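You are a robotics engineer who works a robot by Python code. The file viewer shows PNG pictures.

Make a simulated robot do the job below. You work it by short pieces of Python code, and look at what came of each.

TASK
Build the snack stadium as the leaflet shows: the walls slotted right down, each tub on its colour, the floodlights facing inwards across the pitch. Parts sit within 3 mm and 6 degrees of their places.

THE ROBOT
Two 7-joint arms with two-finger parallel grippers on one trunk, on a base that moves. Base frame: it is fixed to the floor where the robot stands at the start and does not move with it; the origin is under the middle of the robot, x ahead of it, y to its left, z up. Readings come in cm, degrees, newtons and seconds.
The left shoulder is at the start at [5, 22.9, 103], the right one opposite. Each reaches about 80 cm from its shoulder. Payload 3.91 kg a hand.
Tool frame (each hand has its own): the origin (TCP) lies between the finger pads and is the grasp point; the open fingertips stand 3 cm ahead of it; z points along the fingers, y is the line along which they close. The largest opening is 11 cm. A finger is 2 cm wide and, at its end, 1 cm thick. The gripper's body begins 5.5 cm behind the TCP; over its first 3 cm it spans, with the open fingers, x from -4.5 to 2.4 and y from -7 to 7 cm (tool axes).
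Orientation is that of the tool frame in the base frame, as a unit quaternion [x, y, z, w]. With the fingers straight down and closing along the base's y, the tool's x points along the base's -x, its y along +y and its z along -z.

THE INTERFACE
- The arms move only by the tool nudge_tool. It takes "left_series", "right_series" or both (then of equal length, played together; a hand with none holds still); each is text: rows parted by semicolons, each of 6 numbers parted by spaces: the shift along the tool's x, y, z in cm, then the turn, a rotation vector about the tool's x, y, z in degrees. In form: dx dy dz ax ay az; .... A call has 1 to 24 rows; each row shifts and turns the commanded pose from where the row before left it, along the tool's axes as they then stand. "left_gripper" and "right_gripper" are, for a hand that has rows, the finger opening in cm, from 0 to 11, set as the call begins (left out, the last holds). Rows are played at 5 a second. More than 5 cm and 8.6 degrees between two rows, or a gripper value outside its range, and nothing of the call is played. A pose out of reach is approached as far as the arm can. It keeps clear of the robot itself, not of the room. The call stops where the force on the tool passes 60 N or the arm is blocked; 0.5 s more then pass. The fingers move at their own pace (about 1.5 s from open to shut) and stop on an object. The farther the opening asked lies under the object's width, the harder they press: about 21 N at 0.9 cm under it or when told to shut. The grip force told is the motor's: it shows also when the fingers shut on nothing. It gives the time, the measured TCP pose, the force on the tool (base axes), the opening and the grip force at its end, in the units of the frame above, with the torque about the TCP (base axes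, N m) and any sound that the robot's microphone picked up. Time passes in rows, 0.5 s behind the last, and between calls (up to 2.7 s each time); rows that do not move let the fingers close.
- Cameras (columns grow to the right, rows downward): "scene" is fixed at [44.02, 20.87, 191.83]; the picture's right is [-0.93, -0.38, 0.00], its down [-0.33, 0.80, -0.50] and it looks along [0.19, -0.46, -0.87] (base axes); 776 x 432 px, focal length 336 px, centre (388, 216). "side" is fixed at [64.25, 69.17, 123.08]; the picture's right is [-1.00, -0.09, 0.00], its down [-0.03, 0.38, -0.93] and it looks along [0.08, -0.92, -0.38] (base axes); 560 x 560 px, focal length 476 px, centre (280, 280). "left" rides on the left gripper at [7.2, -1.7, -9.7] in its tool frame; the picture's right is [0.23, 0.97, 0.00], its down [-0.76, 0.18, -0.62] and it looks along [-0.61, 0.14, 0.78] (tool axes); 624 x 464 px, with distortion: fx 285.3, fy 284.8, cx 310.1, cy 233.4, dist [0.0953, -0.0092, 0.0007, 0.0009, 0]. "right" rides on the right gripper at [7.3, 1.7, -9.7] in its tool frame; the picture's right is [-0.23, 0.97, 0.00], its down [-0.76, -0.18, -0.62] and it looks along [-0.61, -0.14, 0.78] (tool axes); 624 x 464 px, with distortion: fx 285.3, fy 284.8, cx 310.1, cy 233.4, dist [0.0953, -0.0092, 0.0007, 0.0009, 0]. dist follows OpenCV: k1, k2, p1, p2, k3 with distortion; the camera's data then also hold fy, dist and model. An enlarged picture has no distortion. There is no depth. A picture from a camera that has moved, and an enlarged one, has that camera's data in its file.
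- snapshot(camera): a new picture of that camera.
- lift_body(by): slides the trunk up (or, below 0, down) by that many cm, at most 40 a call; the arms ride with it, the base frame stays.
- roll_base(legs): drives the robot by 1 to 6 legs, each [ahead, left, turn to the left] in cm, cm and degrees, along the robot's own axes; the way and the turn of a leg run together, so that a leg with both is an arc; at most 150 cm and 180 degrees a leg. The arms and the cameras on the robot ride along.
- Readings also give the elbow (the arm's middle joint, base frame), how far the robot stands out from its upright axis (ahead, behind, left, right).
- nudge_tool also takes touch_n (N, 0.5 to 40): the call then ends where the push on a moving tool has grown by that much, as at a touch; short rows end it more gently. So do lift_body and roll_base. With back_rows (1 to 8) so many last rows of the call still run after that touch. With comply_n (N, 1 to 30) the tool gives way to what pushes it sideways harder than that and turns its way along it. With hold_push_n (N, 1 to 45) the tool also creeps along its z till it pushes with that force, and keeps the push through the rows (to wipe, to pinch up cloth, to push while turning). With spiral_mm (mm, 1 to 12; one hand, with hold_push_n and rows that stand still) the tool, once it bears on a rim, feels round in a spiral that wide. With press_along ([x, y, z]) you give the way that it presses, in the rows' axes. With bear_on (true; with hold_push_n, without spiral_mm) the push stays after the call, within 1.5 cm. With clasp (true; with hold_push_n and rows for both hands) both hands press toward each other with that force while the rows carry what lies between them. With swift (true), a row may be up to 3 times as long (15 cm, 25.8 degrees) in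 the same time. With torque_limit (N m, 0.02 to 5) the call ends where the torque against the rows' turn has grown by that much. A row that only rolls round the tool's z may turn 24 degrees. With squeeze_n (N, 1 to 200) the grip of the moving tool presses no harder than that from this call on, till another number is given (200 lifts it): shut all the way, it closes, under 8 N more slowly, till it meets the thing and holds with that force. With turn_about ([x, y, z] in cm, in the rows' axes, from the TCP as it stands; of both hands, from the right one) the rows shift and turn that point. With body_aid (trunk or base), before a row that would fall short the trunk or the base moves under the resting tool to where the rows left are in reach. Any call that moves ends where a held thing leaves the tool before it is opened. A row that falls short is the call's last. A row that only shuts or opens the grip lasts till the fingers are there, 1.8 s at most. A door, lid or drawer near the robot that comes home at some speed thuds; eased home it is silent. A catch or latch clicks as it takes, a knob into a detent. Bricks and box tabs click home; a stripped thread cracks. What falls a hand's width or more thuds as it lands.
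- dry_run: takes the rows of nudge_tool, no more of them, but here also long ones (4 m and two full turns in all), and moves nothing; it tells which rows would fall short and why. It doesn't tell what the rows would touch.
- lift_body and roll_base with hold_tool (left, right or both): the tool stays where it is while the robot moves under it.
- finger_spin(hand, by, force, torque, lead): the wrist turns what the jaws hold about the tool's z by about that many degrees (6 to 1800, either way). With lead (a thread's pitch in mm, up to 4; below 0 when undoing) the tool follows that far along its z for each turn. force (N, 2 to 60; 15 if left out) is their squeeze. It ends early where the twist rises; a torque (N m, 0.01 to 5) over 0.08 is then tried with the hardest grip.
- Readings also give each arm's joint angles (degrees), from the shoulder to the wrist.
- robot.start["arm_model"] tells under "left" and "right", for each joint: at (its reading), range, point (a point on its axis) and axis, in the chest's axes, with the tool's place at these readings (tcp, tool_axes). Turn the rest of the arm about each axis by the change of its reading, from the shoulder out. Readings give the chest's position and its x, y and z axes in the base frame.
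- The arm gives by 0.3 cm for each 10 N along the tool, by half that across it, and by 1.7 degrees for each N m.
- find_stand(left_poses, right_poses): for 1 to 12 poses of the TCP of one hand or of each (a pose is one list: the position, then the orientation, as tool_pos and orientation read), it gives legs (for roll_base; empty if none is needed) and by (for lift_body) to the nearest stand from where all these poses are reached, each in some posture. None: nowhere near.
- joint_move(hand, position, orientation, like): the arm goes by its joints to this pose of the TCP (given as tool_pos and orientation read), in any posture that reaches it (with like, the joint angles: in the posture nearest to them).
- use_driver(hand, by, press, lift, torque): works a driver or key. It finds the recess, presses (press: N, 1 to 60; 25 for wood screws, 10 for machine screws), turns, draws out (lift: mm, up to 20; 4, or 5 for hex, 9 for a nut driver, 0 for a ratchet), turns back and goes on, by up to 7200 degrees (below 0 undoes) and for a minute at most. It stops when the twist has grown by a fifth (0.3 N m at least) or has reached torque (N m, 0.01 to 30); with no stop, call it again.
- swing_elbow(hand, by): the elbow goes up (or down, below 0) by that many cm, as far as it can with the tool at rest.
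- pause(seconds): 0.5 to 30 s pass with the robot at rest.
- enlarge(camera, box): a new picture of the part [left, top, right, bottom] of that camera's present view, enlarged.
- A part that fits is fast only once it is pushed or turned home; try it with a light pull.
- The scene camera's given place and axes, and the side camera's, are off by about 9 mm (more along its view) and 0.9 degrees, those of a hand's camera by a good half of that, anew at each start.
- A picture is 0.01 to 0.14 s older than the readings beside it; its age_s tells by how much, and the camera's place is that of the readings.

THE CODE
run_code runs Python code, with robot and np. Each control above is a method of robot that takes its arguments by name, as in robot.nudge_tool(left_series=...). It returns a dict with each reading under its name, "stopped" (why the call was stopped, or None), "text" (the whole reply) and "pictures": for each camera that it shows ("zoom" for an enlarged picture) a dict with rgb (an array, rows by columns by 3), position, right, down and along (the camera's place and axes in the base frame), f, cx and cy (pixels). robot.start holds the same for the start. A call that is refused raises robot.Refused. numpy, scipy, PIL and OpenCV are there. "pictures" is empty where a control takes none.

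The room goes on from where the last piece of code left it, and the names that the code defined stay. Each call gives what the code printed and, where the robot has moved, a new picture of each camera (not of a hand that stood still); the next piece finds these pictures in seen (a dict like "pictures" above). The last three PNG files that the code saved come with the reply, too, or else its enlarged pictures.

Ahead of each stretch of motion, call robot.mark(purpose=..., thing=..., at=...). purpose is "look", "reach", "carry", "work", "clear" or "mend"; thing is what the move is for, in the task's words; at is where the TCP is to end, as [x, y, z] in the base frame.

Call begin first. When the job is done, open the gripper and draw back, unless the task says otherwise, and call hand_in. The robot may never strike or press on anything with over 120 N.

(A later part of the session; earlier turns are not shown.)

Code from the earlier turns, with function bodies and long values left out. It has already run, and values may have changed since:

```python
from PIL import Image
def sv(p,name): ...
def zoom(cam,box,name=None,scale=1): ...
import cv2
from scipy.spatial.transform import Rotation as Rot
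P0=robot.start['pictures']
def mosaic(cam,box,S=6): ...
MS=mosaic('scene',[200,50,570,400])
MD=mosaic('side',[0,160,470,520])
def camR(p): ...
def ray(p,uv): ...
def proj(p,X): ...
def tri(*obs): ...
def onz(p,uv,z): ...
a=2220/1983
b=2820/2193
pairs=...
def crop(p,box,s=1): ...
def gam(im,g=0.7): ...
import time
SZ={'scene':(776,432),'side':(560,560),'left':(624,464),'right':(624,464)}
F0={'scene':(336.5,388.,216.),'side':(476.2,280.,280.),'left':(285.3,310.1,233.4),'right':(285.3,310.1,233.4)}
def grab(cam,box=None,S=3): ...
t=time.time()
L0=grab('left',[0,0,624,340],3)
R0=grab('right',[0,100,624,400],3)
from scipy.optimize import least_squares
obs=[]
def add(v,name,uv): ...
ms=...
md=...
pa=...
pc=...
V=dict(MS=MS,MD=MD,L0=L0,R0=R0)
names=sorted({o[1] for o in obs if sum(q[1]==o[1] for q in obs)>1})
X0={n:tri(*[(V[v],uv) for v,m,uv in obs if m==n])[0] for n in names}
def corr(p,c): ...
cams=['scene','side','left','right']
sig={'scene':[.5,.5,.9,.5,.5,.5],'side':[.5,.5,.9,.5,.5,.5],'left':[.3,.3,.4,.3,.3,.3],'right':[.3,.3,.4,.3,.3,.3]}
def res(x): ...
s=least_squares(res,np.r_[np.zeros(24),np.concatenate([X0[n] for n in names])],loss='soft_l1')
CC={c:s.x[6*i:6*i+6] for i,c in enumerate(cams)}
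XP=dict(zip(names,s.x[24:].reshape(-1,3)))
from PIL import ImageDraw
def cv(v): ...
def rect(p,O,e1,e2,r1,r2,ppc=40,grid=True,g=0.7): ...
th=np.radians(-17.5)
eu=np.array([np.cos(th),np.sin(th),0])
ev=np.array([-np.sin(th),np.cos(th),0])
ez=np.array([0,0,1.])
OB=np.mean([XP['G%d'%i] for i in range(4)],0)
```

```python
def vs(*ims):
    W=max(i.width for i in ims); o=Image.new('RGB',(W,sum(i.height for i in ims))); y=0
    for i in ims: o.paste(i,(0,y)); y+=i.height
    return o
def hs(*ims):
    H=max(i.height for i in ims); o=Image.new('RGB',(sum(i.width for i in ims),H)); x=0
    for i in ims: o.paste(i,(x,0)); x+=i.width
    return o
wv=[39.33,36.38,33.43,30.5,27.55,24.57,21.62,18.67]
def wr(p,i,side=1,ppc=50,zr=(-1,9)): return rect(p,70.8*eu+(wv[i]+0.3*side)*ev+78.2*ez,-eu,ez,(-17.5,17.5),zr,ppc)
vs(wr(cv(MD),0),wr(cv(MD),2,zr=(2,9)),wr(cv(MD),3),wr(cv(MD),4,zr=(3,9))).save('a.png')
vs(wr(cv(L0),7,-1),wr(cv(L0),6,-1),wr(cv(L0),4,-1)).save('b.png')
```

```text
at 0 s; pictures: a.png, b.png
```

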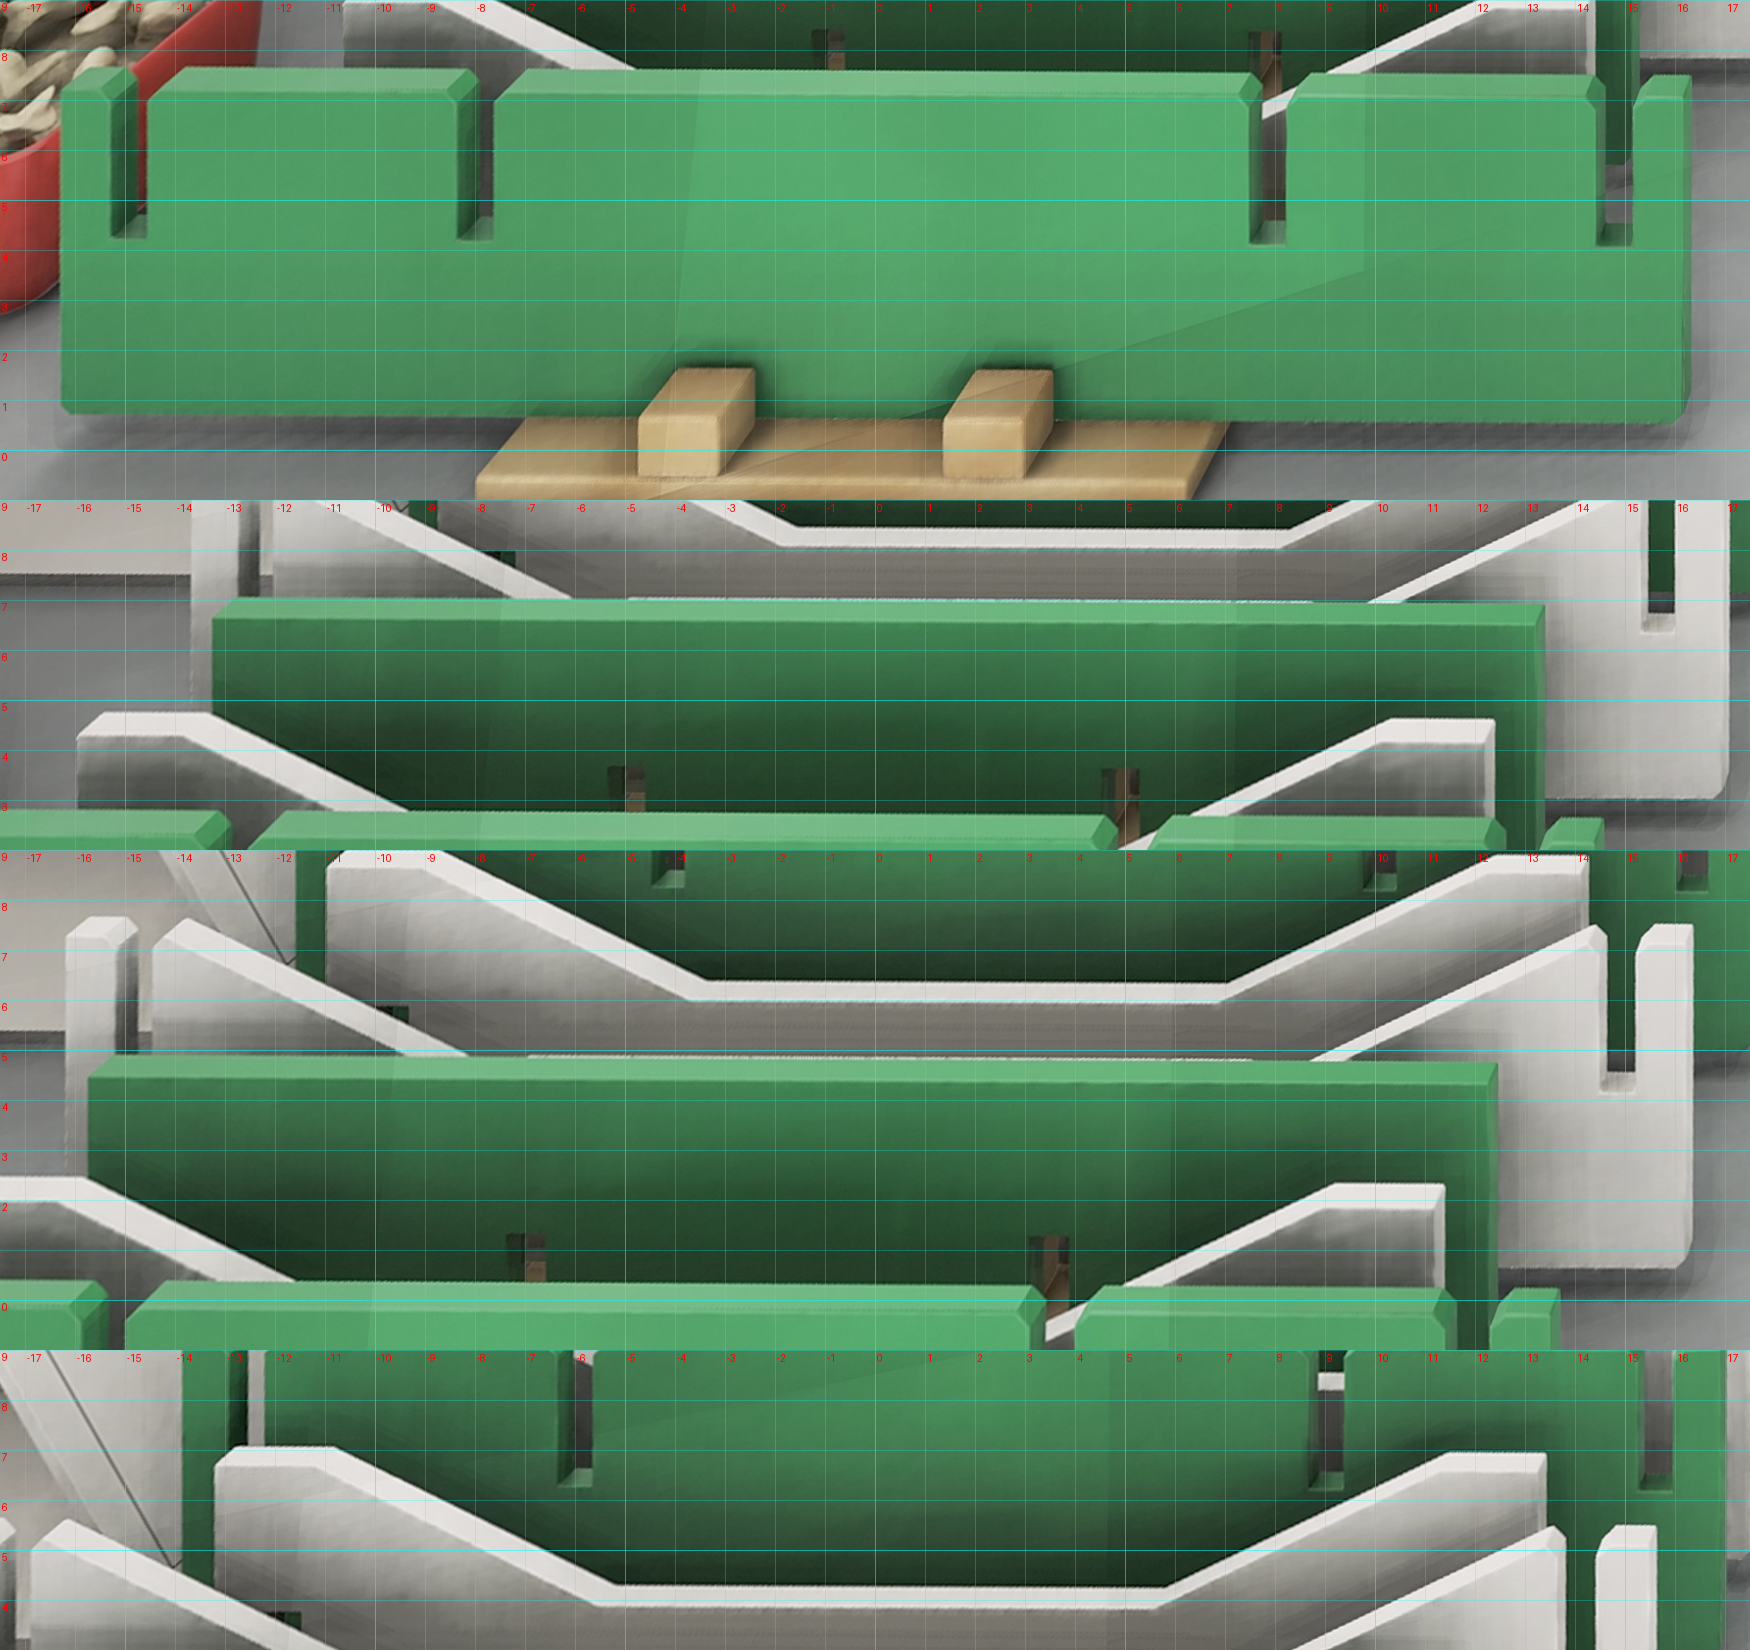

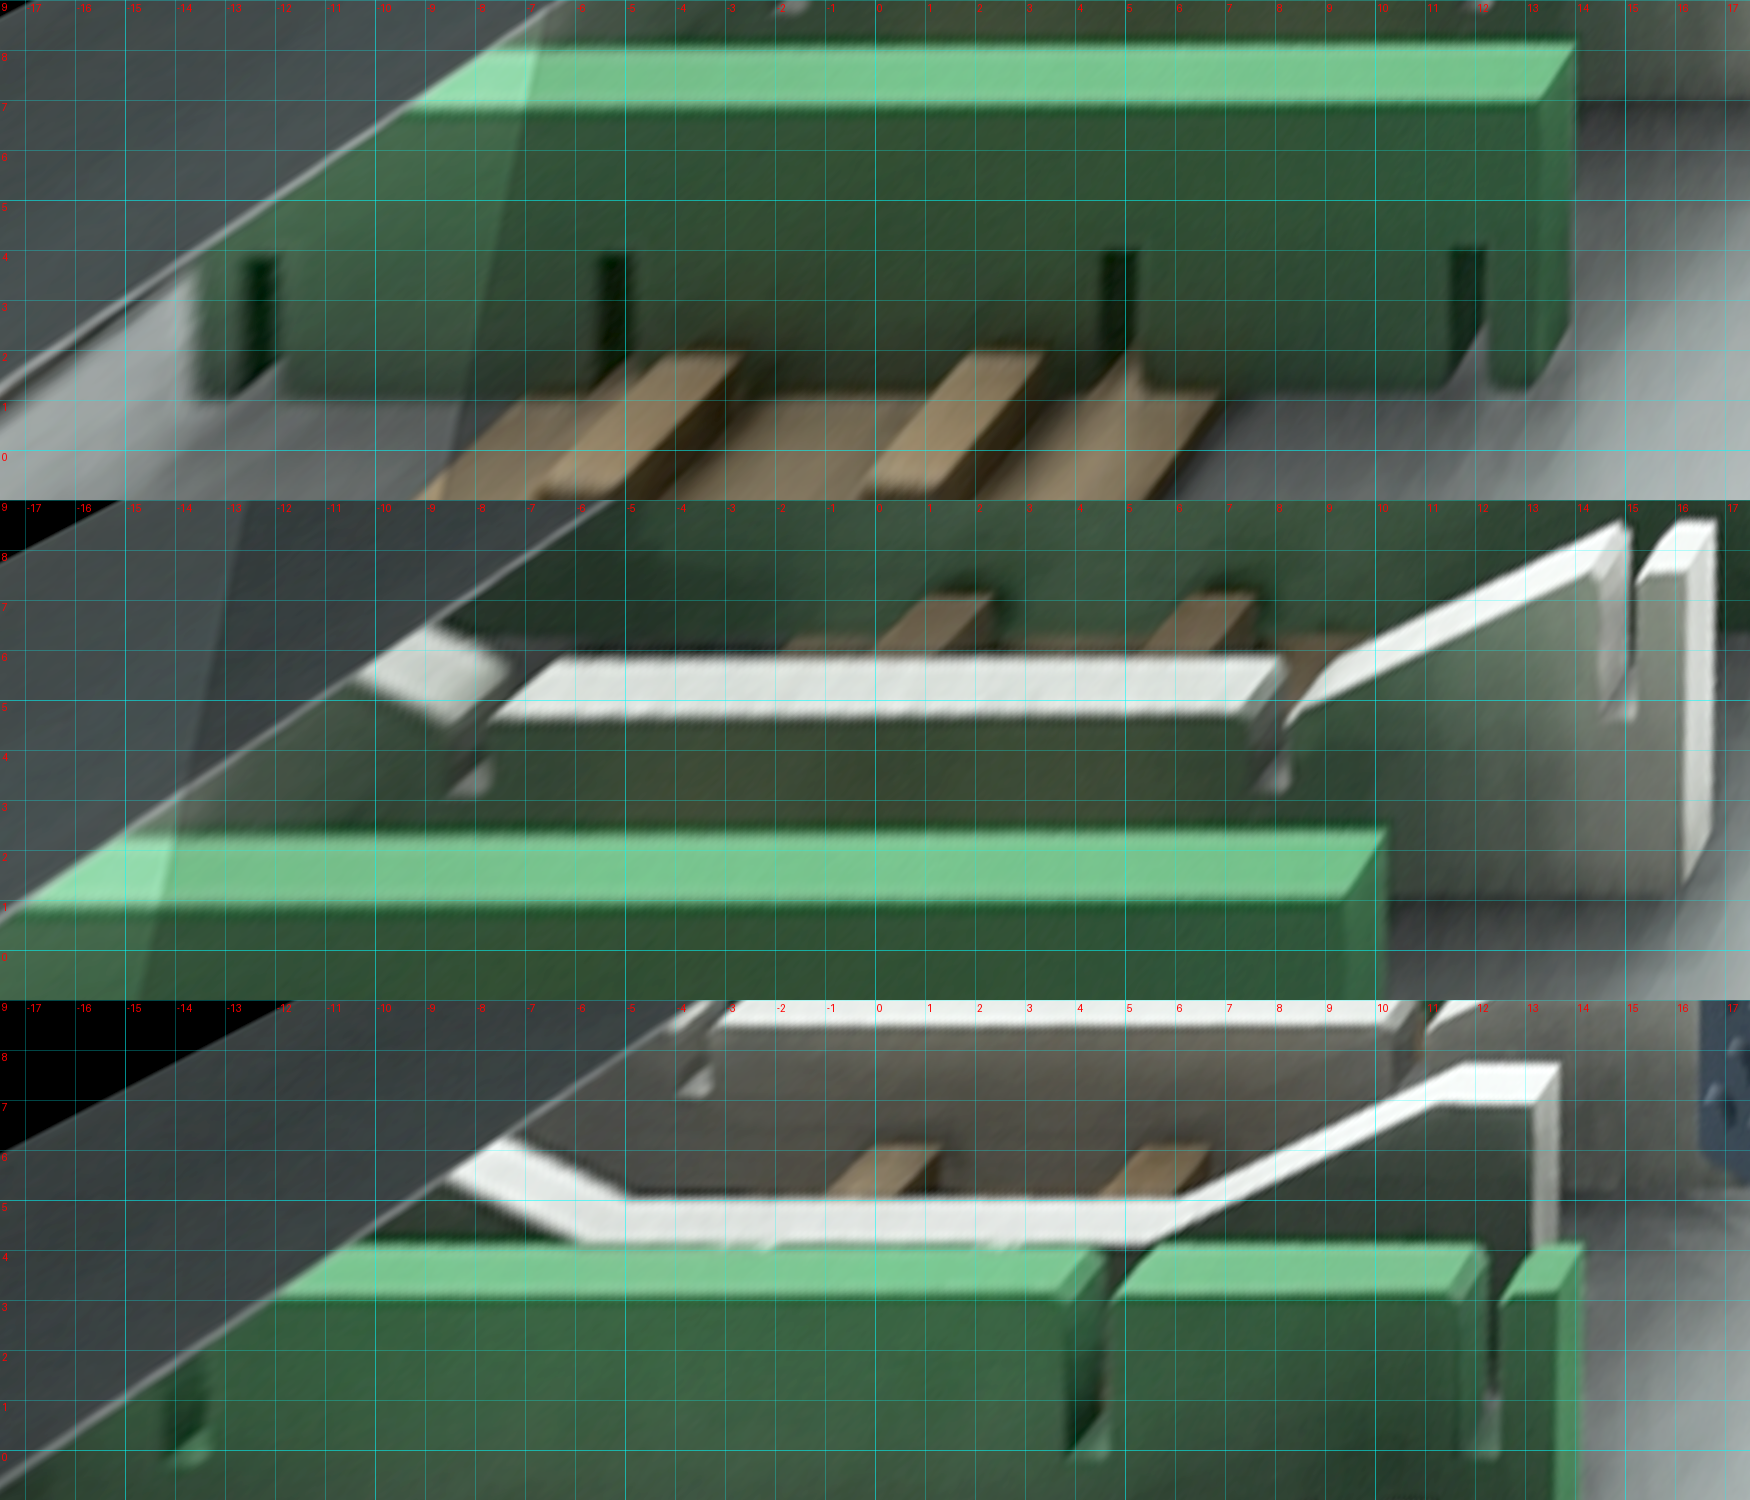

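```python
GD0=grab('side',[440,60,560,215],6)
Image.fromarray(gam(crop(GD0,[0,0,720,930],1.4)['rgb'])).save('a.png')
zoom('scene',[420,140,740,432],'b.png',1.6)
```

```text
at 0 s; pictures: a.png, b.png
```

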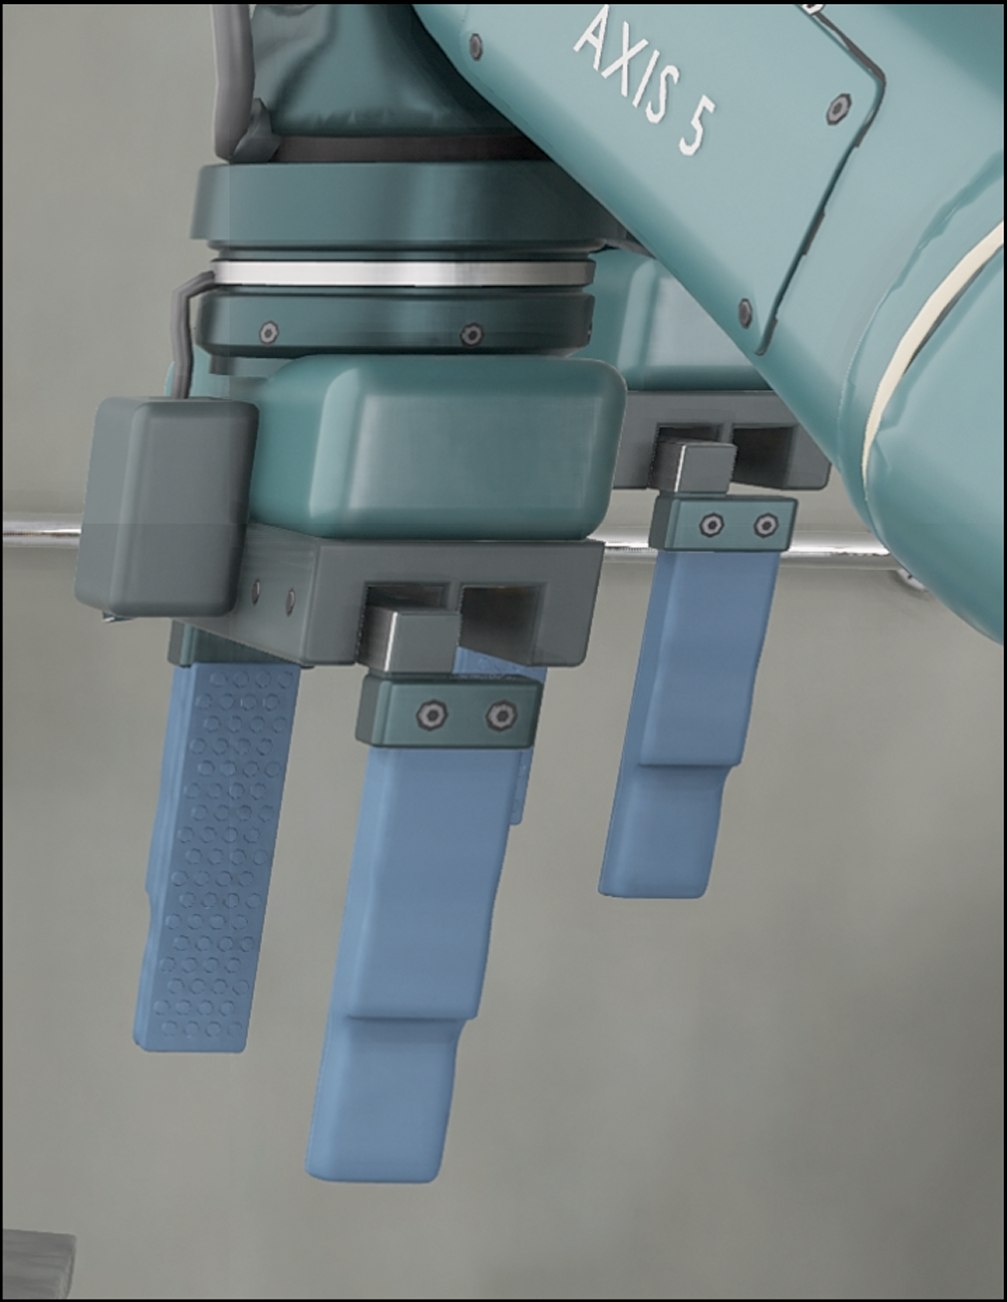

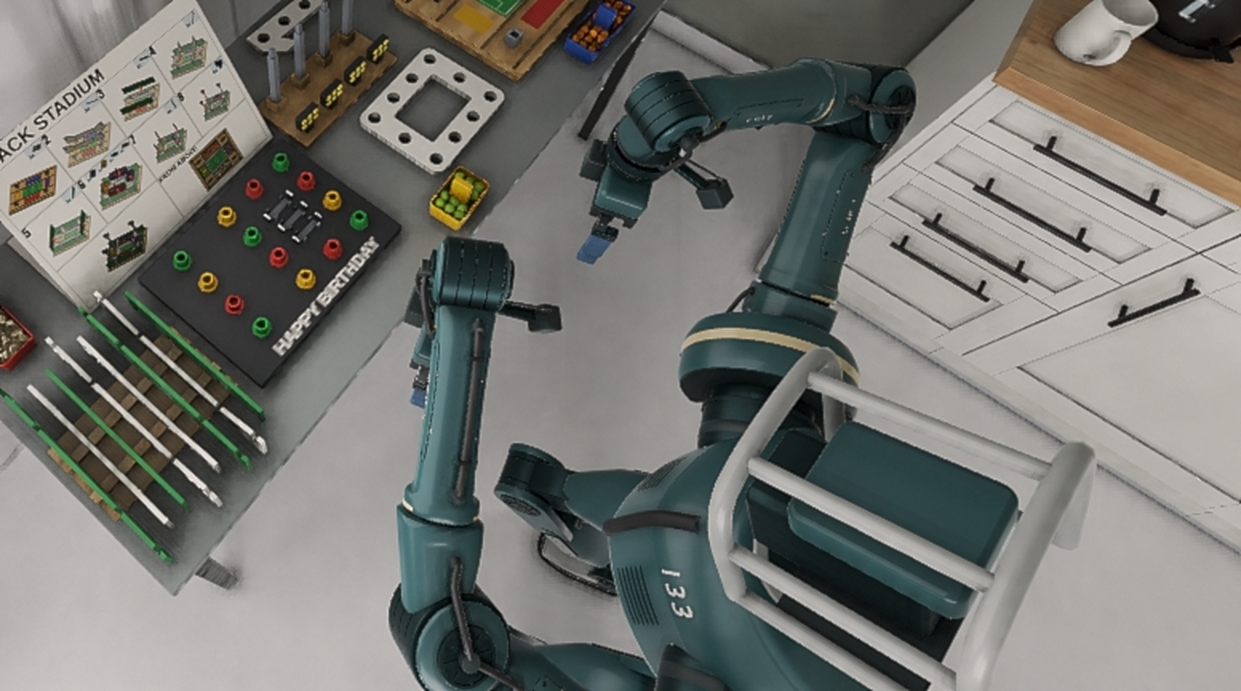

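```python
SC=dict(P0['scene']); SC['cam']='scene'
def uvz(X): return np.array([X@eu,X@ev,X[2]]).round(1)
for nm,uv,z in [('counter corner top',(722,85),90),('counter front corner',(672,168),90),('counter front edge',(776,232),90),('cab floor',(612,243),0),('cab floor2',(776,355),0),('wall base1',(527,158),0),('wall base2',(580,183),0),('legFR',(498,198),0),('legFL',(350,387),0),('knee',(475,345),45),('mug',(718,152),95)]:
    print(nm,uvz(onz(cv(SC),uv,z)))
print('legFL',uvz(tri((cv(L0),(1078,375)),(cv(R0),(1362,22)))[0]), 'legFR',uvz(onz(cv(MD),np.array((1940,1008))*b,0)))
im=rect(cv(SC),[0,0,0],-ev,eu,(-100,220),(-120,140),4,grid=False)
d=ImageDraw.Draw(im)
for x in range(-100,220,20): d.line([(x+100)*4,0,(x+100)*4,im.height],fill=(0,255,255)); d.text(((x+100)*4,0),str(-x),fill=(255,0,0))
for y in range(-120,140,20): d.line([0,(140-y)*4,im.width,(140-y)*4],fill=(0,255,255)); d.text((0,(140-y)*4),str(y),fill=(255,0,0))
im.save('a.png')
```

```text
counter corner top [  -0.6 -162.2   90. ]
counter front corner [  1.9 -98.2  90. ]
counter front edge [-34.4 -92.6  90. ]
cab floor [ -16.6 -127.4   -0. ]
cab floor2 [-109.8 -119.     0. ]
wall base1 [  57.9 -154.7    0. ]
wall base2 [  18.5 -158.5    0. ]
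legFR [  56.3 -110.6   -0. ]
legFL [55.4 38.2  0. ]
knee [21.3 -7.4 45. ]
mug [  -7.4 -110.9   95. ]
legFL [56.2 36.8  4.5] legFR [  56.4 -111.1    0. ]
at 0 s; pictures: a.png
```

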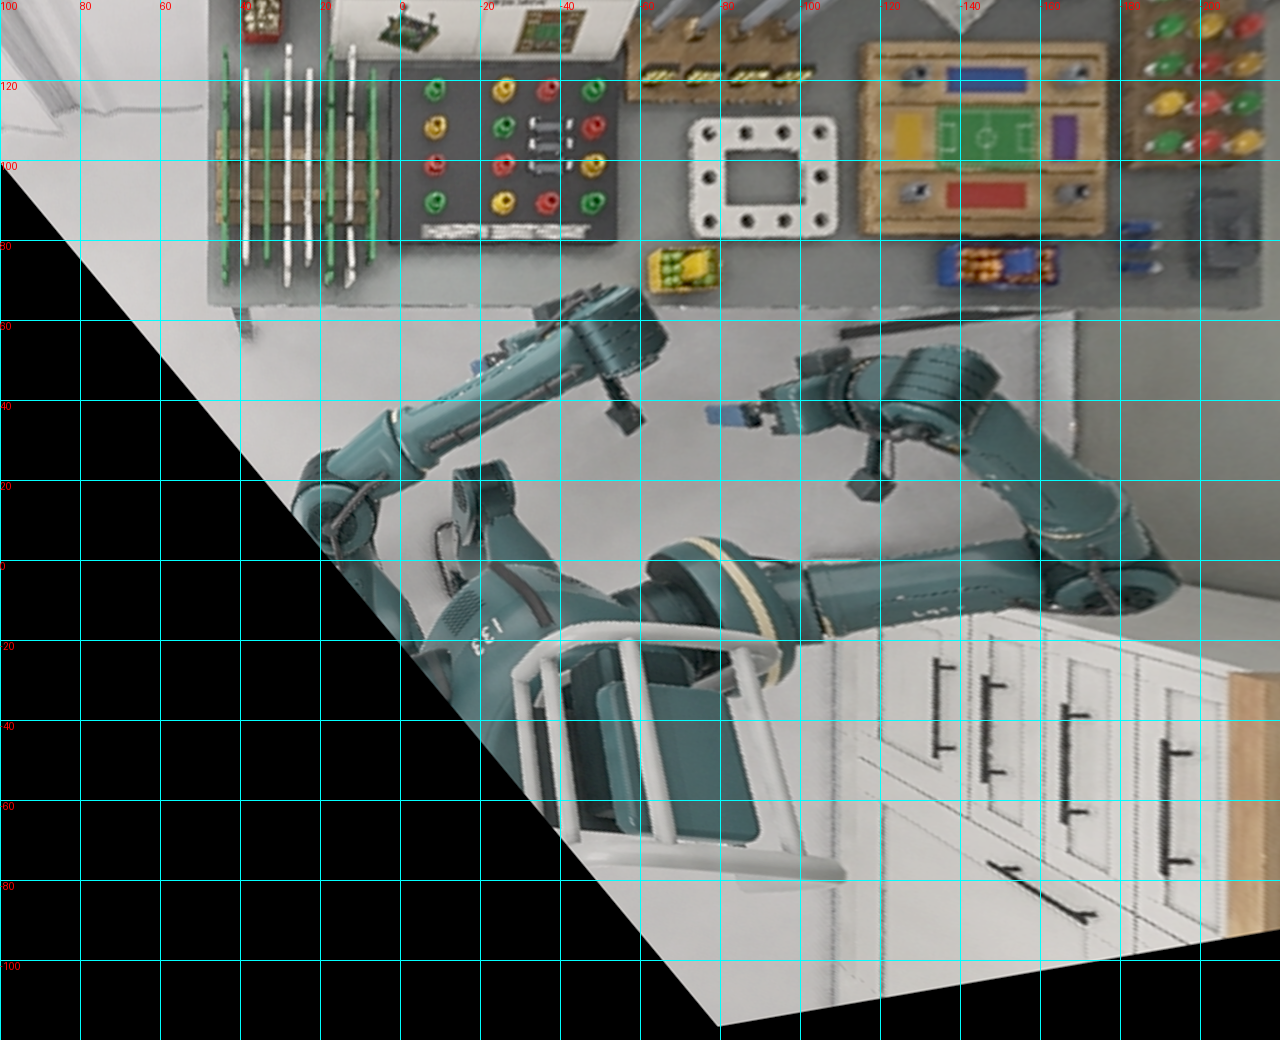

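```python
lib=r'''
import numpy as np, cv2, copy
from scipy.spatial.transform import Rotation as Rot
from scipy.ndimage import map_coordinates
import scipy.sparse as sp
TH=np.radians(-17.5)
RT=np.array([[np.cos(TH),np.sin(TH),0],[-np.sin(TH),np.cos(TH),0],[0,0,1]])  # base->table
def H(R,t):
    M=np.eye(4);M[:3,:3]=R;M[:3,3]=t;return M
def rv(r): return Rot.from_rotvec(np.radians(r)).as_matrix()
def P6(p):
    p=np.asarray(p,float); return H(rv([0,0,p[5]])@rv([p[3],p[4],0]),p[:3])
def toP6(M):
    z=M[:3,2]; ax=np.cross([0,0,1.],z); s=np.linalg.norm(ax); ang=np.arctan2(s,z[2]); r=ax/s*ang if s>1e-12 else np.zeros(3)
    Rz=Rot.from_rotvec(-r).as_matrix()@M[:3,:3]; yaw=np.arctan2(Rz[1,0],Rz[0,0]); r2=Rz.T@r
    return np.r_[M[:3,3],np.degrees(r2[:2]),np.degrees(yaw)]
inv=np.linalg.inv
def camT(p): return H(RT@camR(p).T,RT@np.array(p['position']))
# ---------- shapes: return segs(N,2,3), tris(M,3,3)
def loop(pts):
    pts=np.array(pts,float); return np.stack([pts,np.roll(pts,-1,0)],1)
def rectl(cx,cy,hx,hy,z): return loop([[cx-hx,cy-hy,z],[cx+hx,cy-hy,z],[cx+hx,cy+hy,z],[cx-hx,cy+hy,z]])
def circ(cx,cy,r,z,n=16):
    a=np.arange(n)*2*np.pi/n; return loop(np.c_[cx+r*np.cos(a),cy+r*np.sin(a),np.full(n,z)])
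def boxT(x0,x1,y0,y1,z0,z1):
    v=np.array([[x,y,z] for x in(x0,x1) for y in(y0,y1) for z in(z0,z1)],float)
    f=[(0,1,3),(0,3,2),(4,6,7),(4,7,5),(0,4,5),(0,5,1),(2,3,7),(2,7,6),(0,2,6),(0,6,4),(1,5,7),(1,7,3)]
    return v[np.array(f)]
def boxE(x0,x1,y0,y1,z0,z1,bottom=True):
    cx,cy,hx,hy=(x0+x1)/2,(y0+y1)/2,(x1-x0)/2,(y1-y0)/2
    t=rectl(cx,cy,hx,hy,z1);b=rectl(cx,cy,hx,hy,z0)
    return np.concatenate([t,np.stack([t[:,0],b[:,0]],1)]+([b] if bottom else []))
NOT=np.zeros((0,3,3)); NOS=np.zeros((0,2,3))
def sh_board(s,tr=False):
    px,py,lx,ly,lo,sx,sy,so,g1,g2,gw,gl,kx,ky,kh,kz,ki,ox,oy=s
    if tr: return np.concatenate([boxT(a*kx-kh,a*kx+kh,b*ky-kh,b*ky+kh,0,kz) for a in(-1,1) for b in(-1,1)]+[boxT(-14,14,-17.4,17.4,-1.8,-0.02)])
    S=[rectl(0,0,px,py,0)]
    for a in(-1,1):
        S+=[rectl(a*lo,0,lx,ly,0),rectl(0,a*so,sx,sy,0),rectl(a*g1+ox,oy,gw,gl,0),rectl(a*g2+ox,oy,gw,gl,0)]
        for b in(-1,1): S+=[boxE(a*kx-kh,a*kx+kh,b*ky-kh,b*ky+kh,0,kz,False)]
    return np.concatenate(S)
def sh_rings(s,tr=False):
    if tr: return NOT
    return np.concatenate([circ(x,y,s[0],0) for x,y in s[1:].reshape(-1,2)])
def wall_outline(kind,s):
    t,sw,Ll,Lc,Hl,Hc,a1,a2,b1,b2,hm,hc,c=s
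    if kind=='GL': top=[(a1-sw-c,Hl),(a1-sw,Hl-c),(a1-sw,Hl-3),(a1+sw,Hl-3),(a1+sw,Hl-c),(a1+sw+c,Hl),(a2-sw-c,Hl),(a2-sw,Hl-c),(a2-sw,Hl-3),(a2+sw,Hl-3),(a2+sw,Hl-c),(a2+sw+c,Hl),(Ll,Hl),(Ll,.2),(Ll-.2,0)]
    if kind=='WL': top=[(a1-sw-c,hm),(a1-sw,hm-c),(a1-sw,hm-1.6),(a1+sw,hm-1.6),(a1+sw,hm-c),(a1+sw+c,hm),(a2-sw-c,Hl),(a2-sw,Hl-c),(a2-sw,Hl-3),(a2+sw,Hl-3),(a2+sw,Hl-c),(a2+sw+c,Hl),(Ll,Hl),(Ll,.2),(Ll-.2,0)]
    if kind in('GC','WC'):
        d1=3 if kind=='GC' else 1.6
        top=([(Lc,Hc)] if kind=='GC' else [(b1+sw+c,hc),(b2-sw-c,Hc),(Lc,Hc)])+[(Lc,0),(b2+sw+c,0),(b2+sw,c),(b2+sw,3),(b2-sw,3),(b2-sw,c),(b2-sw-c,0),(b1+sw+c,0),(b1+sw,c),(b1+sw,d1),(b1-sw,d1),(b1-sw,c),(b1-sw-c,0)]
    top=np.array(top,float); return np.concatenate([top,top[::-1]*[-1,1]])
def earclip(P):
    idx=list(range(len(P))); T=[]
    cr=lambda a,b:a[0]*b[1]-a[1]*b[0]
    if sum(cr(P[i],P[(i+1)%len(P)]) for i in idx)<0: idx=idx[::-1]
    while len(idx)>3:
        for k in range(len(idx)):
            i,j,l=idx[k-1],idx[k],idx[(k+1)%len(idx)]
            if cr(P[j]-P[i],P[l]-P[j])<=1e-9: continue
            if any(cr(P[j]-P[i],P[m]-P[i])>=-1e-9 and cr(P[l]-P[j],P[m]-P[j])>=-1e-9 and cr(P[i]-P[l],P[m]-P[l])>=-1e-9 for m in idx if m not in(i,j,l)): continue
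            T.append((i,j,l)); idx.pop(k); break
        else: break
    T.append(tuple(idx[:3])); return T
_ec={}
def mkwall(kind):
    def f(s,tr=False):
        o=wall_outline(kind,s); t=s[0]
        A=np.c_[o[:,0],np.full(len(o),t),o[:,1]];B=A*[1,-1,1]
        if tr:
            if kind not in _ec: _ec[kind]=np.array(earclip(o))
            T=_ec[kind]; A2=np.roll(A,-1,0);B2=np.roll(B,-1,0)
            return np.concatenate([A[T],B[T],np.stack([A,A2,B2],1),np.stack([A,B2,B],1)])
        return np.concatenate([loop(A),loop(B),np.stack([A,B],1)])
    return f
def sh_rack(s,tr=False):
    if tr: return np.concatenate([boxT(a*3.05-.75,a*3.05+.75,k*2.97-1.1,k*2.97+1.1,0,1) for a in(-1,1) for k in range(-4,5)]+[boxT(-7,7,-12,12,-.6,-.02)])
    return NOS
def sh_grip(s,tr=False,gap=11):
    w,zt,dy=s[:3]; g=gap/2+dy
    if tr: return np.concatenate([boxT(-w,w,g+.02,g+1.1,-1,zt),boxT(-w,w,-g-1.1,-g-.02,-1,zt),boxT(-w,w,g+.02,g+1.65,-4.2,.5),boxT(-w,w,-g-1.65,-g-.02,-4.2,.5),
        boxT(-1.25,1.25,g-.1,g+1.9,-5.6,-4),boxT(-1.25,1.25,-g-1.9,-g+.1,-5.6,-4),boxT(-2.5,2.5,-5.6,5.6,-10.5,-5.4),boxT(-4.6,-2.4,-2.2,2.2,-10,-6),boxT(-3.8,3.8,-3.8,3.8,-23,-10.5)])
    S=[]
    for a in(-1,1):
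        S+=[[[w,a*g,-3.5],[w,a*g,zt-.3]],[[-w,a*g,-3.5],[-w,a*g,zt-.3]],[[-w+.2,a*g,zt],[w-.2,a*g,zt]]]
    return np.array(S,float)
SH=dict(board=(sh_board,'s_board'),rings=(sh_rings,'s_rings'),holes=(sh_rings,'s_holes'),rack=(sh_rack,None),grip=(sh_grip,'s_grip'))
for k in('GL','WL','GC','WC'): SH[k]=(mkwall(k),'s_wall')
# ---------- problem
def setp(k,val,sig,mean=None):
    val=np.array(val,float); PAR[k]=val.copy(); PRI[k]=(val.copy() if mean is None else np.array(mean,float),np.broadcast_to(np.array(sig,float),val.shape).copy())
def toolT(st,hand,P): return st['T'][hand]@P6(P['n_%s_%d'%(hand,st['id'])])
def viewT(v,P):
    if v['cam'] in('left','right'):
        return toolT(v['st'],v['cam'],P)@MOUNT[v['cam']]@P6(P['c_'+v['cam']])
    return camT(v)@P6(P['c_'+v['cam']])
def viewkeys(v): return ['c_'+v['cam']]+(['n_%s_%d'%(v['cam'],v['st']['id'])] if v['cam'] in('left','right') else [])
FLIP=H(np.diag([1.,-1,-1]),[0,0,0])
def objT(o,st,P):
    if o.get('hand'):
        T=toolT(st,o['hand'],P)
        return T@FLIP@P6(P[o['key']]) if o.get('key') else T
    return P6(P[o['key']])
def objkeys(o,st):
    k=[o['key']] if o.get('key') else []
    if o.get('hand'): k.append('n_%s_%d'%(o['hand'],st['id']))
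    if SH[o['shape']][1]: k.append(SH[o['shape']][1])
    return k
def shape(o,st,P,tr=False):
    f,sk=SH[o['shape']]; s=P[sk] if sk else None
    return f(s,tr,st['gap'][o['hand']]) if o['shape']=='grip' else f(s,tr)
def xf(T,X): return X@T[:3,:3].T+T[:3,3]
def pj(v,Tc,X):
    c=(X-Tc[:3,3])@Tc[:3,:3]; z=np.maximum(c[...,2],0.3)
    return np.stack([v['cx']+v['f']*c[...,0]/z,v['cy']+v['f']*c[...,1]/z],-1)
def occluded(O,X,T,eps=0.04):
    if len(X)==0 or len(T)==0: return np.zeros(len(X),bool)
    D=X-O; L=np.linalg.norm(D,axis=1); D=D/L[:,None]
    e1=T[:,1]-T[:,0];e2=T[:,2]-T[:,0];s=O-T[:,0]
    n=np.cross(e2,e1); A=np.cross(e2,s); Q=np.cross(s,e1); tn=(e2*Q).sum(1)
    out=np.zeros(len(X),bool)
    for i in range(0,len(X),1000):
        d=D[i:i+1000]; det=d@n.T; det[np.abs(det)<1e-9]=1e-9
        u=(d@A.T)/det; w=(d@Q.T)/det; t=tn/det
        out[i:i+1000]=((u>1e-4)&(w>1e-4)&(u+w<1+1e-6)&(t>0.5)&(t<L[i:i+1000,None]-eps)).any(1)
    return out
def samples(v,step=9):
    st=v['st']; Tc=viewT(v,PAR); Hh,W=v['rgb'].shape[:2]; out={}
    tris=np.concatenate([xf(objT(o,st,PAR),shape(o,st,PAR,True)) for o in st['world'].values()])
    for nm,o in st['world'].items():
        S=xf(objT(o,st,PAR),shape(o,st,PAR))
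        if not len(S): continue
        front=(((S-Tc[:3,3])@Tc[:3,2])>2).all(1)
        uv=pj(v,Tc,S); L=np.linalg.norm(uv[:,1]-uv[:,0],axis=1)
        n=np.where(front&(L>(1.5 if o['shape'] in('rings','holes') else 6)),np.clip((L/step).astype(int),1,40),0)
        si=np.repeat(np.arange(len(S)),n)
        if not len(si): continue
        t=np.concatenate([(np.arange(k)+.5)/k for k in n if k])
        X=S[si,0]*(1-t[:,None])+S[si,1]*t[:,None]; p=pj(v,Tc,X)
        d=(uv[si,1]-uv[si,0])/L[si,None]
        ok=(p[:,0]>8)&(p[:,0]<W-8)&(p[:,1]>8)&(p[:,1]<Hh-8)
        ok[ok]=~occluded(Tc[:3,3],X[ok],tris)
        if ok.any(): out[nm]=dict(si=si[ok],t=t[ok],p=p[ok],d=d[ok],L=L[si][ok])
    return out
def measure(v,R=5,only=None,thr=3.0):
    if 'sm' not in v: v['sm']=cv2.GaussianBlur(v['rgb'],(0,0),0.8)
    sm=v['sm']; S=samples(v); M={}
    if not S: v['M']={}; return
    allp=np.concatenate([s['p'] for s in S.values()]); alld=np.concatenate([s['d'] for s in S.values()])
    from scipy.spatial import cKDTree
    kd=cKDTree(allp)
    for nm,s in S.items():
        if (only and nm not in only) or nm in v.get('skip',()): continue
        if nm.startswith('grip') and v['cam'] in('scene',): continue
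        p,d=s['p'],s['d']; n=np.c_[-d[:,1],d[:,0]]
        ks=np.arange(-R-2,R+2.01,0.5); hw=np.clip(s['L']/2-2,0.5,3.5)
        G=p[:,None,None,:]+ks[None,:,None,None]*n[:,None,None,:]+(np.linspace(-1,1,5)[None,None,:,None]*hw[:,None,None,None])*d[:,None,None,:]-.5
        I=np.stack([map_coordinates(sm[...,c],[G[...,1],G[...,0]],order=1,output=np.float32,mode='nearest') for c in range(3)],-1).mean(2)
        g=np.linalg.norm(I[:,2:]-I[:,:-2],axis=2)/1.732; kk=ks[1:-1]
        # room to the neighbouring model edges
        lo=np.full(len(p),-R*1.);hi=np.full(len(p),R*1.)
        for i,js in enumerate(kd.query_ball_point(p,2*R+12)):
            q=allp[js]-p[i]; a=q@n[i]; b=q@d[i]; m=(np.abs(b)<8)&(np.abs(alld[js]@d[i])>.9)
            am=a[m&(a>0.3)]; an=a[m&(a<-0.3)]
            if len(am): hi[i]=min(hi[i],am.min()/2)
            if len(an): lo[i]=max(lo[i],an.max()/2)
        pk=np.zeros(g.shape,bool); pk[:,1:-1]=(g[:,1:-1]>=g[:,:-2])&(g[:,1:-1]>g[:,2:])
        sc=np.where(pk&(kk>=lo[:,None])&(kk<=hi[:,None]),g*np.exp(-.5*(kk/(R*.8))**2),0)
        j=np.clip(sc.argmax(1),1,g.shape[1]-2); r=np.arange(len(p)); g0,g1,g2=g[r,j-1],g[r,j],g[r,j+1]
        off=kk[j]+0.5*0.5*(g0-g2)/np.minimum(g0-2*g1+g2,-1e-6)
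        ok=(sc.max(1)>0)&(g1>thr)&(hi>1.9)&(lo<-1.9)&(I.max(2).min(1)>1)
        if ok.sum(): M[nm]=dict(si=s['si'][ok],t=s['t'][ok],n=n[ok],q=(p+off[:,None]*n)[ok],w=np.clip(g1[ok]/10,0,1))
    v['M']=M
def blockres(v,nm,P):
    st=v['st'];o=st['world'][nm];m=v['M'][nm]
    S=shape(o,st,P); X=S[m['si'],0]*(1-m['t'][:,None])+S[m['si'],1]*m['t'][:,None]
    return ((pj(v,viewT(v,P),xf(objT(o,st,P),X))-m['q'])*m['n']).sum(1)
def solve(views,free,it=3,c=0.6,cov=False):
    keys=[k for k in PAR if (free(k) if callable(free) else k in free)]
    used=set()
    for v in views:
        for nm in v['M']: used|=set(viewkeys(v)+objkeys(v['st']['world'][nm],v['st']))
    keys=[k for k in keys if k in used]
    off={};N=0
    for k in keys: off[k]=N;N+=len(PAR[k])
    Js={}
    for _ in range(it):
        A=np.zeros((N,N));g=np.zeros(N)
        for iv,v in enumerate(views):
            for nm,m in v['M'].items():
                ks=[k for k in dict.fromkeys(viewkeys(v)+objkeys(v['st']['world'][nm],v['st'])) if k in off]
                if not ks: continue
                r=blockres(v,nm,PAR)
                if (iv,nm) not in Js:
                    J=[];ix=[]
                    for k in ks:
                        for i in range(len(PAR[k])):
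                            if PRI[k][1][i]<1e-4: continue
                            old=PAR[k][i];PAR[k][i]=old+1e-3;J.append((blockres(v,nm,PAR)-r)/1e-3);PAR[k][i]=old;ix.append(off[k]+i)
                    Js[iv,nm]=(np.array(J).T,np.array(ix,int))
                J,ix=Js[iv,nm]
                if not len(ix): continue
                cnt=np.bincount(m['si'])[m['si']]
                w=m['w']/(1+(r/c)**2)/(0.35**2+0.2**2*cnt)*(0.1 if nm.startswith('grip') else 1)
                A[np.ix_(ix,ix)]+=J.T@(J*w[:,None]); g[ix]+=J.T@(w*r)
        for k in keys:
            mu,sg=PRI[k]; i=off[k]+np.arange(len(mu)); A[i,i]+=1/np.maximum(sg,1e-5)**2; g[i]+=(PAR[k]-mu)/np.maximum(sg,1e-5)**2
        dx=-np.linalg.solve(A,g)
        for k in keys: PAR[k]=PAR[k]+dx[off[k]:off[k]+len(PAR[k])]
    if cov:
        sd=np.sqrt(np.diag(np.linalg.inv(A))); return {k:sd[off[k]:off[k]+len(PAR[k])] for k in keys}
def fit(views,free,Rs=(8,5,3,3),only=None):
    for R in Rs:
        for v in views: measure(v,R,only)
        sd=solve(views,free,4,c=max(0.6,R/5),cov=True)
    return sd
def report(views):
    for v in views:
        print(v['cam'],v['st']['id'],' '.join('%s:%d/%.2f'%(nm,len(m['t']),np.median(np.abs(blockres(v,nm,PAR)))) for nm,m in v['M'].items()))
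def overlay(v,box=None,s=1,g=0.75,meas=False):
    if box is None: box=[0,0,v['rgb'].shape[1],v['rgb'].shape[0]]
    q=crop(v,box,s); im=gam(q['rgb'],g).copy(); o=np.array([int(box[0]),int(box[1])])
    for nm,sx in samples(v,7).items():
        for p,d in zip(sx['p'],sx['d']):
            a=((p-o)*s-.5-1.5*d)*16;b=((p-o)*s-.5+1.5*d)*16
            cv2.line(im,tuple(int(x) for x in a),tuple(int(x) for x in b),(255,0,255),1,cv2.LINE_AA,4)
    return Image.fromarray(im)
def vcam(v):
    T=viewT(v,PAR); q={k:v[k] for k in('rgb','f','cx','cy')}; q.update(position=T[:3,3],right=T[:3,0],down=T[:3,1],along=T[:3,2]); return q
'''
open('lib.py','w').write(lib); exec(lib)
PAR={};PRI={};STS=[];VIEWS=[]
am=robot.start['arm_model']
MOUNT={}
for h,v in(('left',L0),('right',R0)):
    Tt=H(RT@Rot.from_matrix(np.array(am[h]['tool_axes']).T).as_matrix(),RT@(np.array(am[h]['tcp'])+[0,0,103]))
    MOUNT[h]=inv(Tt)@camT(v); print(h,MOUNT[h])
    Tr=H(RT@Rot.from_quat(robot.start[h+'_orientation']).as_matrix(),RT@np.array(robot.start[h+'_tool_pos'])); print(toP6(inv(Tt)@Tr))
```

```text
left [[ 0.2265 -0.7617 -0.607   7.2415]
 [ 0.974   0.1778  0.1403 -1.6552]
 [ 0.0011 -0.623   0.7822 -9.7514]
 [ 0.      0.      0.      1.    ]]
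[-0.0599 -0.1001 -0.04    0.0229  0.0058 -0.0286]
right [[-0.2278 -0.7614 -0.607   7.229 ]
 [ 0.9737 -0.179  -0.141   1.6887]
 [-0.0013 -0.6231  0.7821 -9.7027]
 [ 0.      0.      0.      1.    ]]
[ 0.0102  0.1    -0.03   -0.1088  0.023   0.0172]
at 0 s; pictures: none, as the robot has not moved
```

```python
for h,sg in(('left',1),('right',-1)):
    al=np.array([-0.607,sg*0.1412,0.7821]);al/=np.linalg.norm(al); rt=np.array([sg*0.1412,0.607,0]);rt/=np.linalg.norm(rt)
    MOUNT[h]=H(np.c_[rt,np.cross(al,rt),al],[7.24,-sg*1.68,-9.72])
def c2p(c): return toP6(H(rv(c[3:]),c[:3]))
for c in cams: setp('c_'+c,c2p(CC[c]),sig[c],np.zeros(6))
setp('s_board',[4.43,7.43,1.97,5.95,8.43,3.45,1.97,11.42,4.96,11.92,.36,16.35,8.43,11.42,1.13,2.4,.8,0,0],[.2]*17+[1e-5]*2)
OBt=RT@OB
setp('board',[*OBt,0,0,-0.2],[5,5,5,.02,.02,5])
rn=[n for n in names if n[0] in 'gry' and len(n)==2]; hn=[n for n in names if n[0]=='h']
setp('s_rings',np.r_[.55,np.concatenate([(RT@XP[n])[:2] for n in rn])],3); setp('rings',[0,0,82.53,0,0,0],[1e-5,1e-5,5,.02,.02,1e-5])
setp('s_holes',np.r_[1.05,np.concatenate([(RT@XP[n])[:2] for n in hn])],3); setp('holes',[0,0,79.69,0,0,0],[1e-5,1e-5,5,.02,.02,1e-5])
setp('s_wall',[.3,.36,16.18,13.25,6.47,5.97,7.95,14.9,4.96,11.92,3.68,3.18,.22],.1)
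setp('s_grip',[1,3,0],[.1,.05,.05])
kinds=['GL','WC','GC','WL','WC','GL','WL','GC']
WORLD={'board':dict(shape='board',key='board'),'rings':dict(shape='rings',key='rings'),'holes':dict(shape='holes',key='holes'),'rack':dict(shape='rack',key='rack'),
 'gripL':dict(shape='grip',hand='left'),'gripR':dict(shape='grip',hand='right')}
setp('rack',[70.9,29,78.85,0,0,0],1e-5)
for i,k in enumerate(kinds):
    setp('w%d'%i,[70.9,wv[i],78.85,0,0,-.15],[2,2,2,1,.03,1]); WORLD['w%d'%i]=dict(shape=k,key='w%d'%i)
def newstate(pics,r):
    st=dict(id=len(STS),world=copy.deepcopy(WORLD),T={h:camT(pics[h])@inv(MOUNT[h]) for h in('left','right')},gap={h:r[h+'_finger_gap'] for h in('left','right')},
      Tr={h:H(RT@Rot.from_quat(r[h+'_orientation']).as_matrix(),RT@np.array(r[h+'_tool_pos'])) for h in('left','right')},r={k:v for k,v in r.items() if k not in('pictures',)},views=[])
    for h in('left','right'): setp('n_%s_%d'%(h,st['id']),np.zeros(6),[.02]*3+[.03]*3)
    STS.append(st); return st
st0=newstate(P0,robot.start)
for v in(MS,MD,L0,R0,GD0): v['st']=st0; st0['views'].append(v); VIEWS.append(v)
t=time.time(); sd=fit(VIEWS,lambda k:True,(8,5,4,3)); print(time.time()-t); report(VIEWS)
np.set_printoptions(precision=3)
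for k in PAR:
    if k in sd and k not in('s_rings','s_holes'): print(k,PAR[k],sd[k][:6])
overlay(L0).save('a.png'); overlay(R0).save('b.png'); overlay(MD,[600,850,2250,1900]).save('c.png')
```

```text
6.717941522598267
scene 0 board:490/0.12 holes:18/0.06 w0:149/0.11 w1:75/0.17 w2:122/0.14 w3:99/0.21 w4:97/0.19 w5:139/0.09 w6:146/0.19 w7:107/0.14
side 0 board:384/0.22 rings:52/0.13 holes:68/0.05 gripL:5/0.08 w0:478/0.28 w1:120/0.15 w2:123/0.17 w3:257/0.18 w4:231/0.18 w5:360/0.29 w6:155/0.26 w7:97/0.24
left 0 rings:19/0.18 gripL:65/0.64 w0:14/0.92 w1:27/0.50 w2:33/0.23 w3:56/0.41 w4:38/0.32 w5:62/0.18 w6:80/0.28 w7:76/0.10
right 0 board:199/0.25 holes:6/0.16 gripR:40/0.54
side 0 gripL:8/1.01
c_scene [-0.09   0.172 -1.521 -0.36   0.311 -0.116] [0.122 0.096 0.113 0.044 0.071 0.088]
c_side [-0.58   0.165  1.08   0.239 -0.179  0.021] [0.144 0.072 0.109 0.027 0.09  0.039]
c_left [-0.044 -0.222 -0.663  0.328  0.24   0.204] [0.027 0.044 0.059 0.058 0.092 0.083]
c_right [ 0.1    0.755  0.627  0.405 -0.2   -0.141] [0.032 0.061 0.078 0.073 0.102 0.088]
s_board [ 4.43   7.444  1.973  5.961  8.458  3.47   1.979 11.455  4.974 11.945  0.365 16.44   8.457 11.473  1.142  2.406  0.8    0.     0.   ] [0.2   0.018 0.006 0.015 0.012 0.009]
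board [ 76.208 -71.892  79.659   0.006   0.003  -0.226] [0.13  0.129 0.071 0.019 0.017 0.1  ]
rings [ 0.     0.    82.171 -0.     0.001  0.   ] [0.    0.    0.068 0.019 0.02  0.   ]
holes [ 0.     0.    79.453 -0.002 -0.002  0.   ] [0.    0.    0.069 0.019 0.019 0.   ]
s_wall [ 0.292  0.37  16.284 13.298  6.522  5.911  7.953 14.908  4.972 11.924  3.745  3.123  0.238] [0.001 0.001 0.018 0.015 0.008 0.009]
s_grip [ 1.053  3.009 -0.015] [0.011 0.049 0.02 ]
w0 [70.94  39.655 78.714 -0.248  0.    -0.278] [0.085 0.08  0.067 0.068 0.015 0.098]
w1 [70.917 36.691 78.744 -0.181  0.002 -0.268] [0.081 0.079 0.066 0.162 0.018 0.099]
w2 [70.907 33.709 78.729 -0.078 -0.004 -0.251] [0.077 0.076 0.066 0.093 0.021 0.099]
w3 [70.897 30.715 78.712 -0.185 -0.001 -0.245] [0.073 0.075 0.066 0.102 0.016 0.098]
w4 [70.882 27.741 78.733 -0.168 -0.012 -0.241] [0.069 0.073 0.065 0.109 0.018 0.099]
w5 [70.873 24.751 78.708 -0.225 -0.001 -0.277] [0.066 0.071 0.065 0.093 0.015 0.098]
w6 [70.861 21.786 78.711 -0.082 -0.002 -0.272] [0.062 0.07  0.065 0.108 0.016 0.098]
w7 [70.846 18.799 78.731 -0.162  0.005 -0.28 ] [0.059 0.069 0.064 0.107 0.023 0.101]
n_left_0 [ 0.006 -0.003  0.001 -0.001  0.003  0.   ] [0.019 0.019 0.02  0.029 0.03  0.03 ]
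n_right_0 [-0.005  0.002 -0.001  0.001  0.006 -0.   ] [0.02  0.019 0.02  0.03  0.03  0.03 ]
at 0 s; pictures: a.png, b.png, c.png
```

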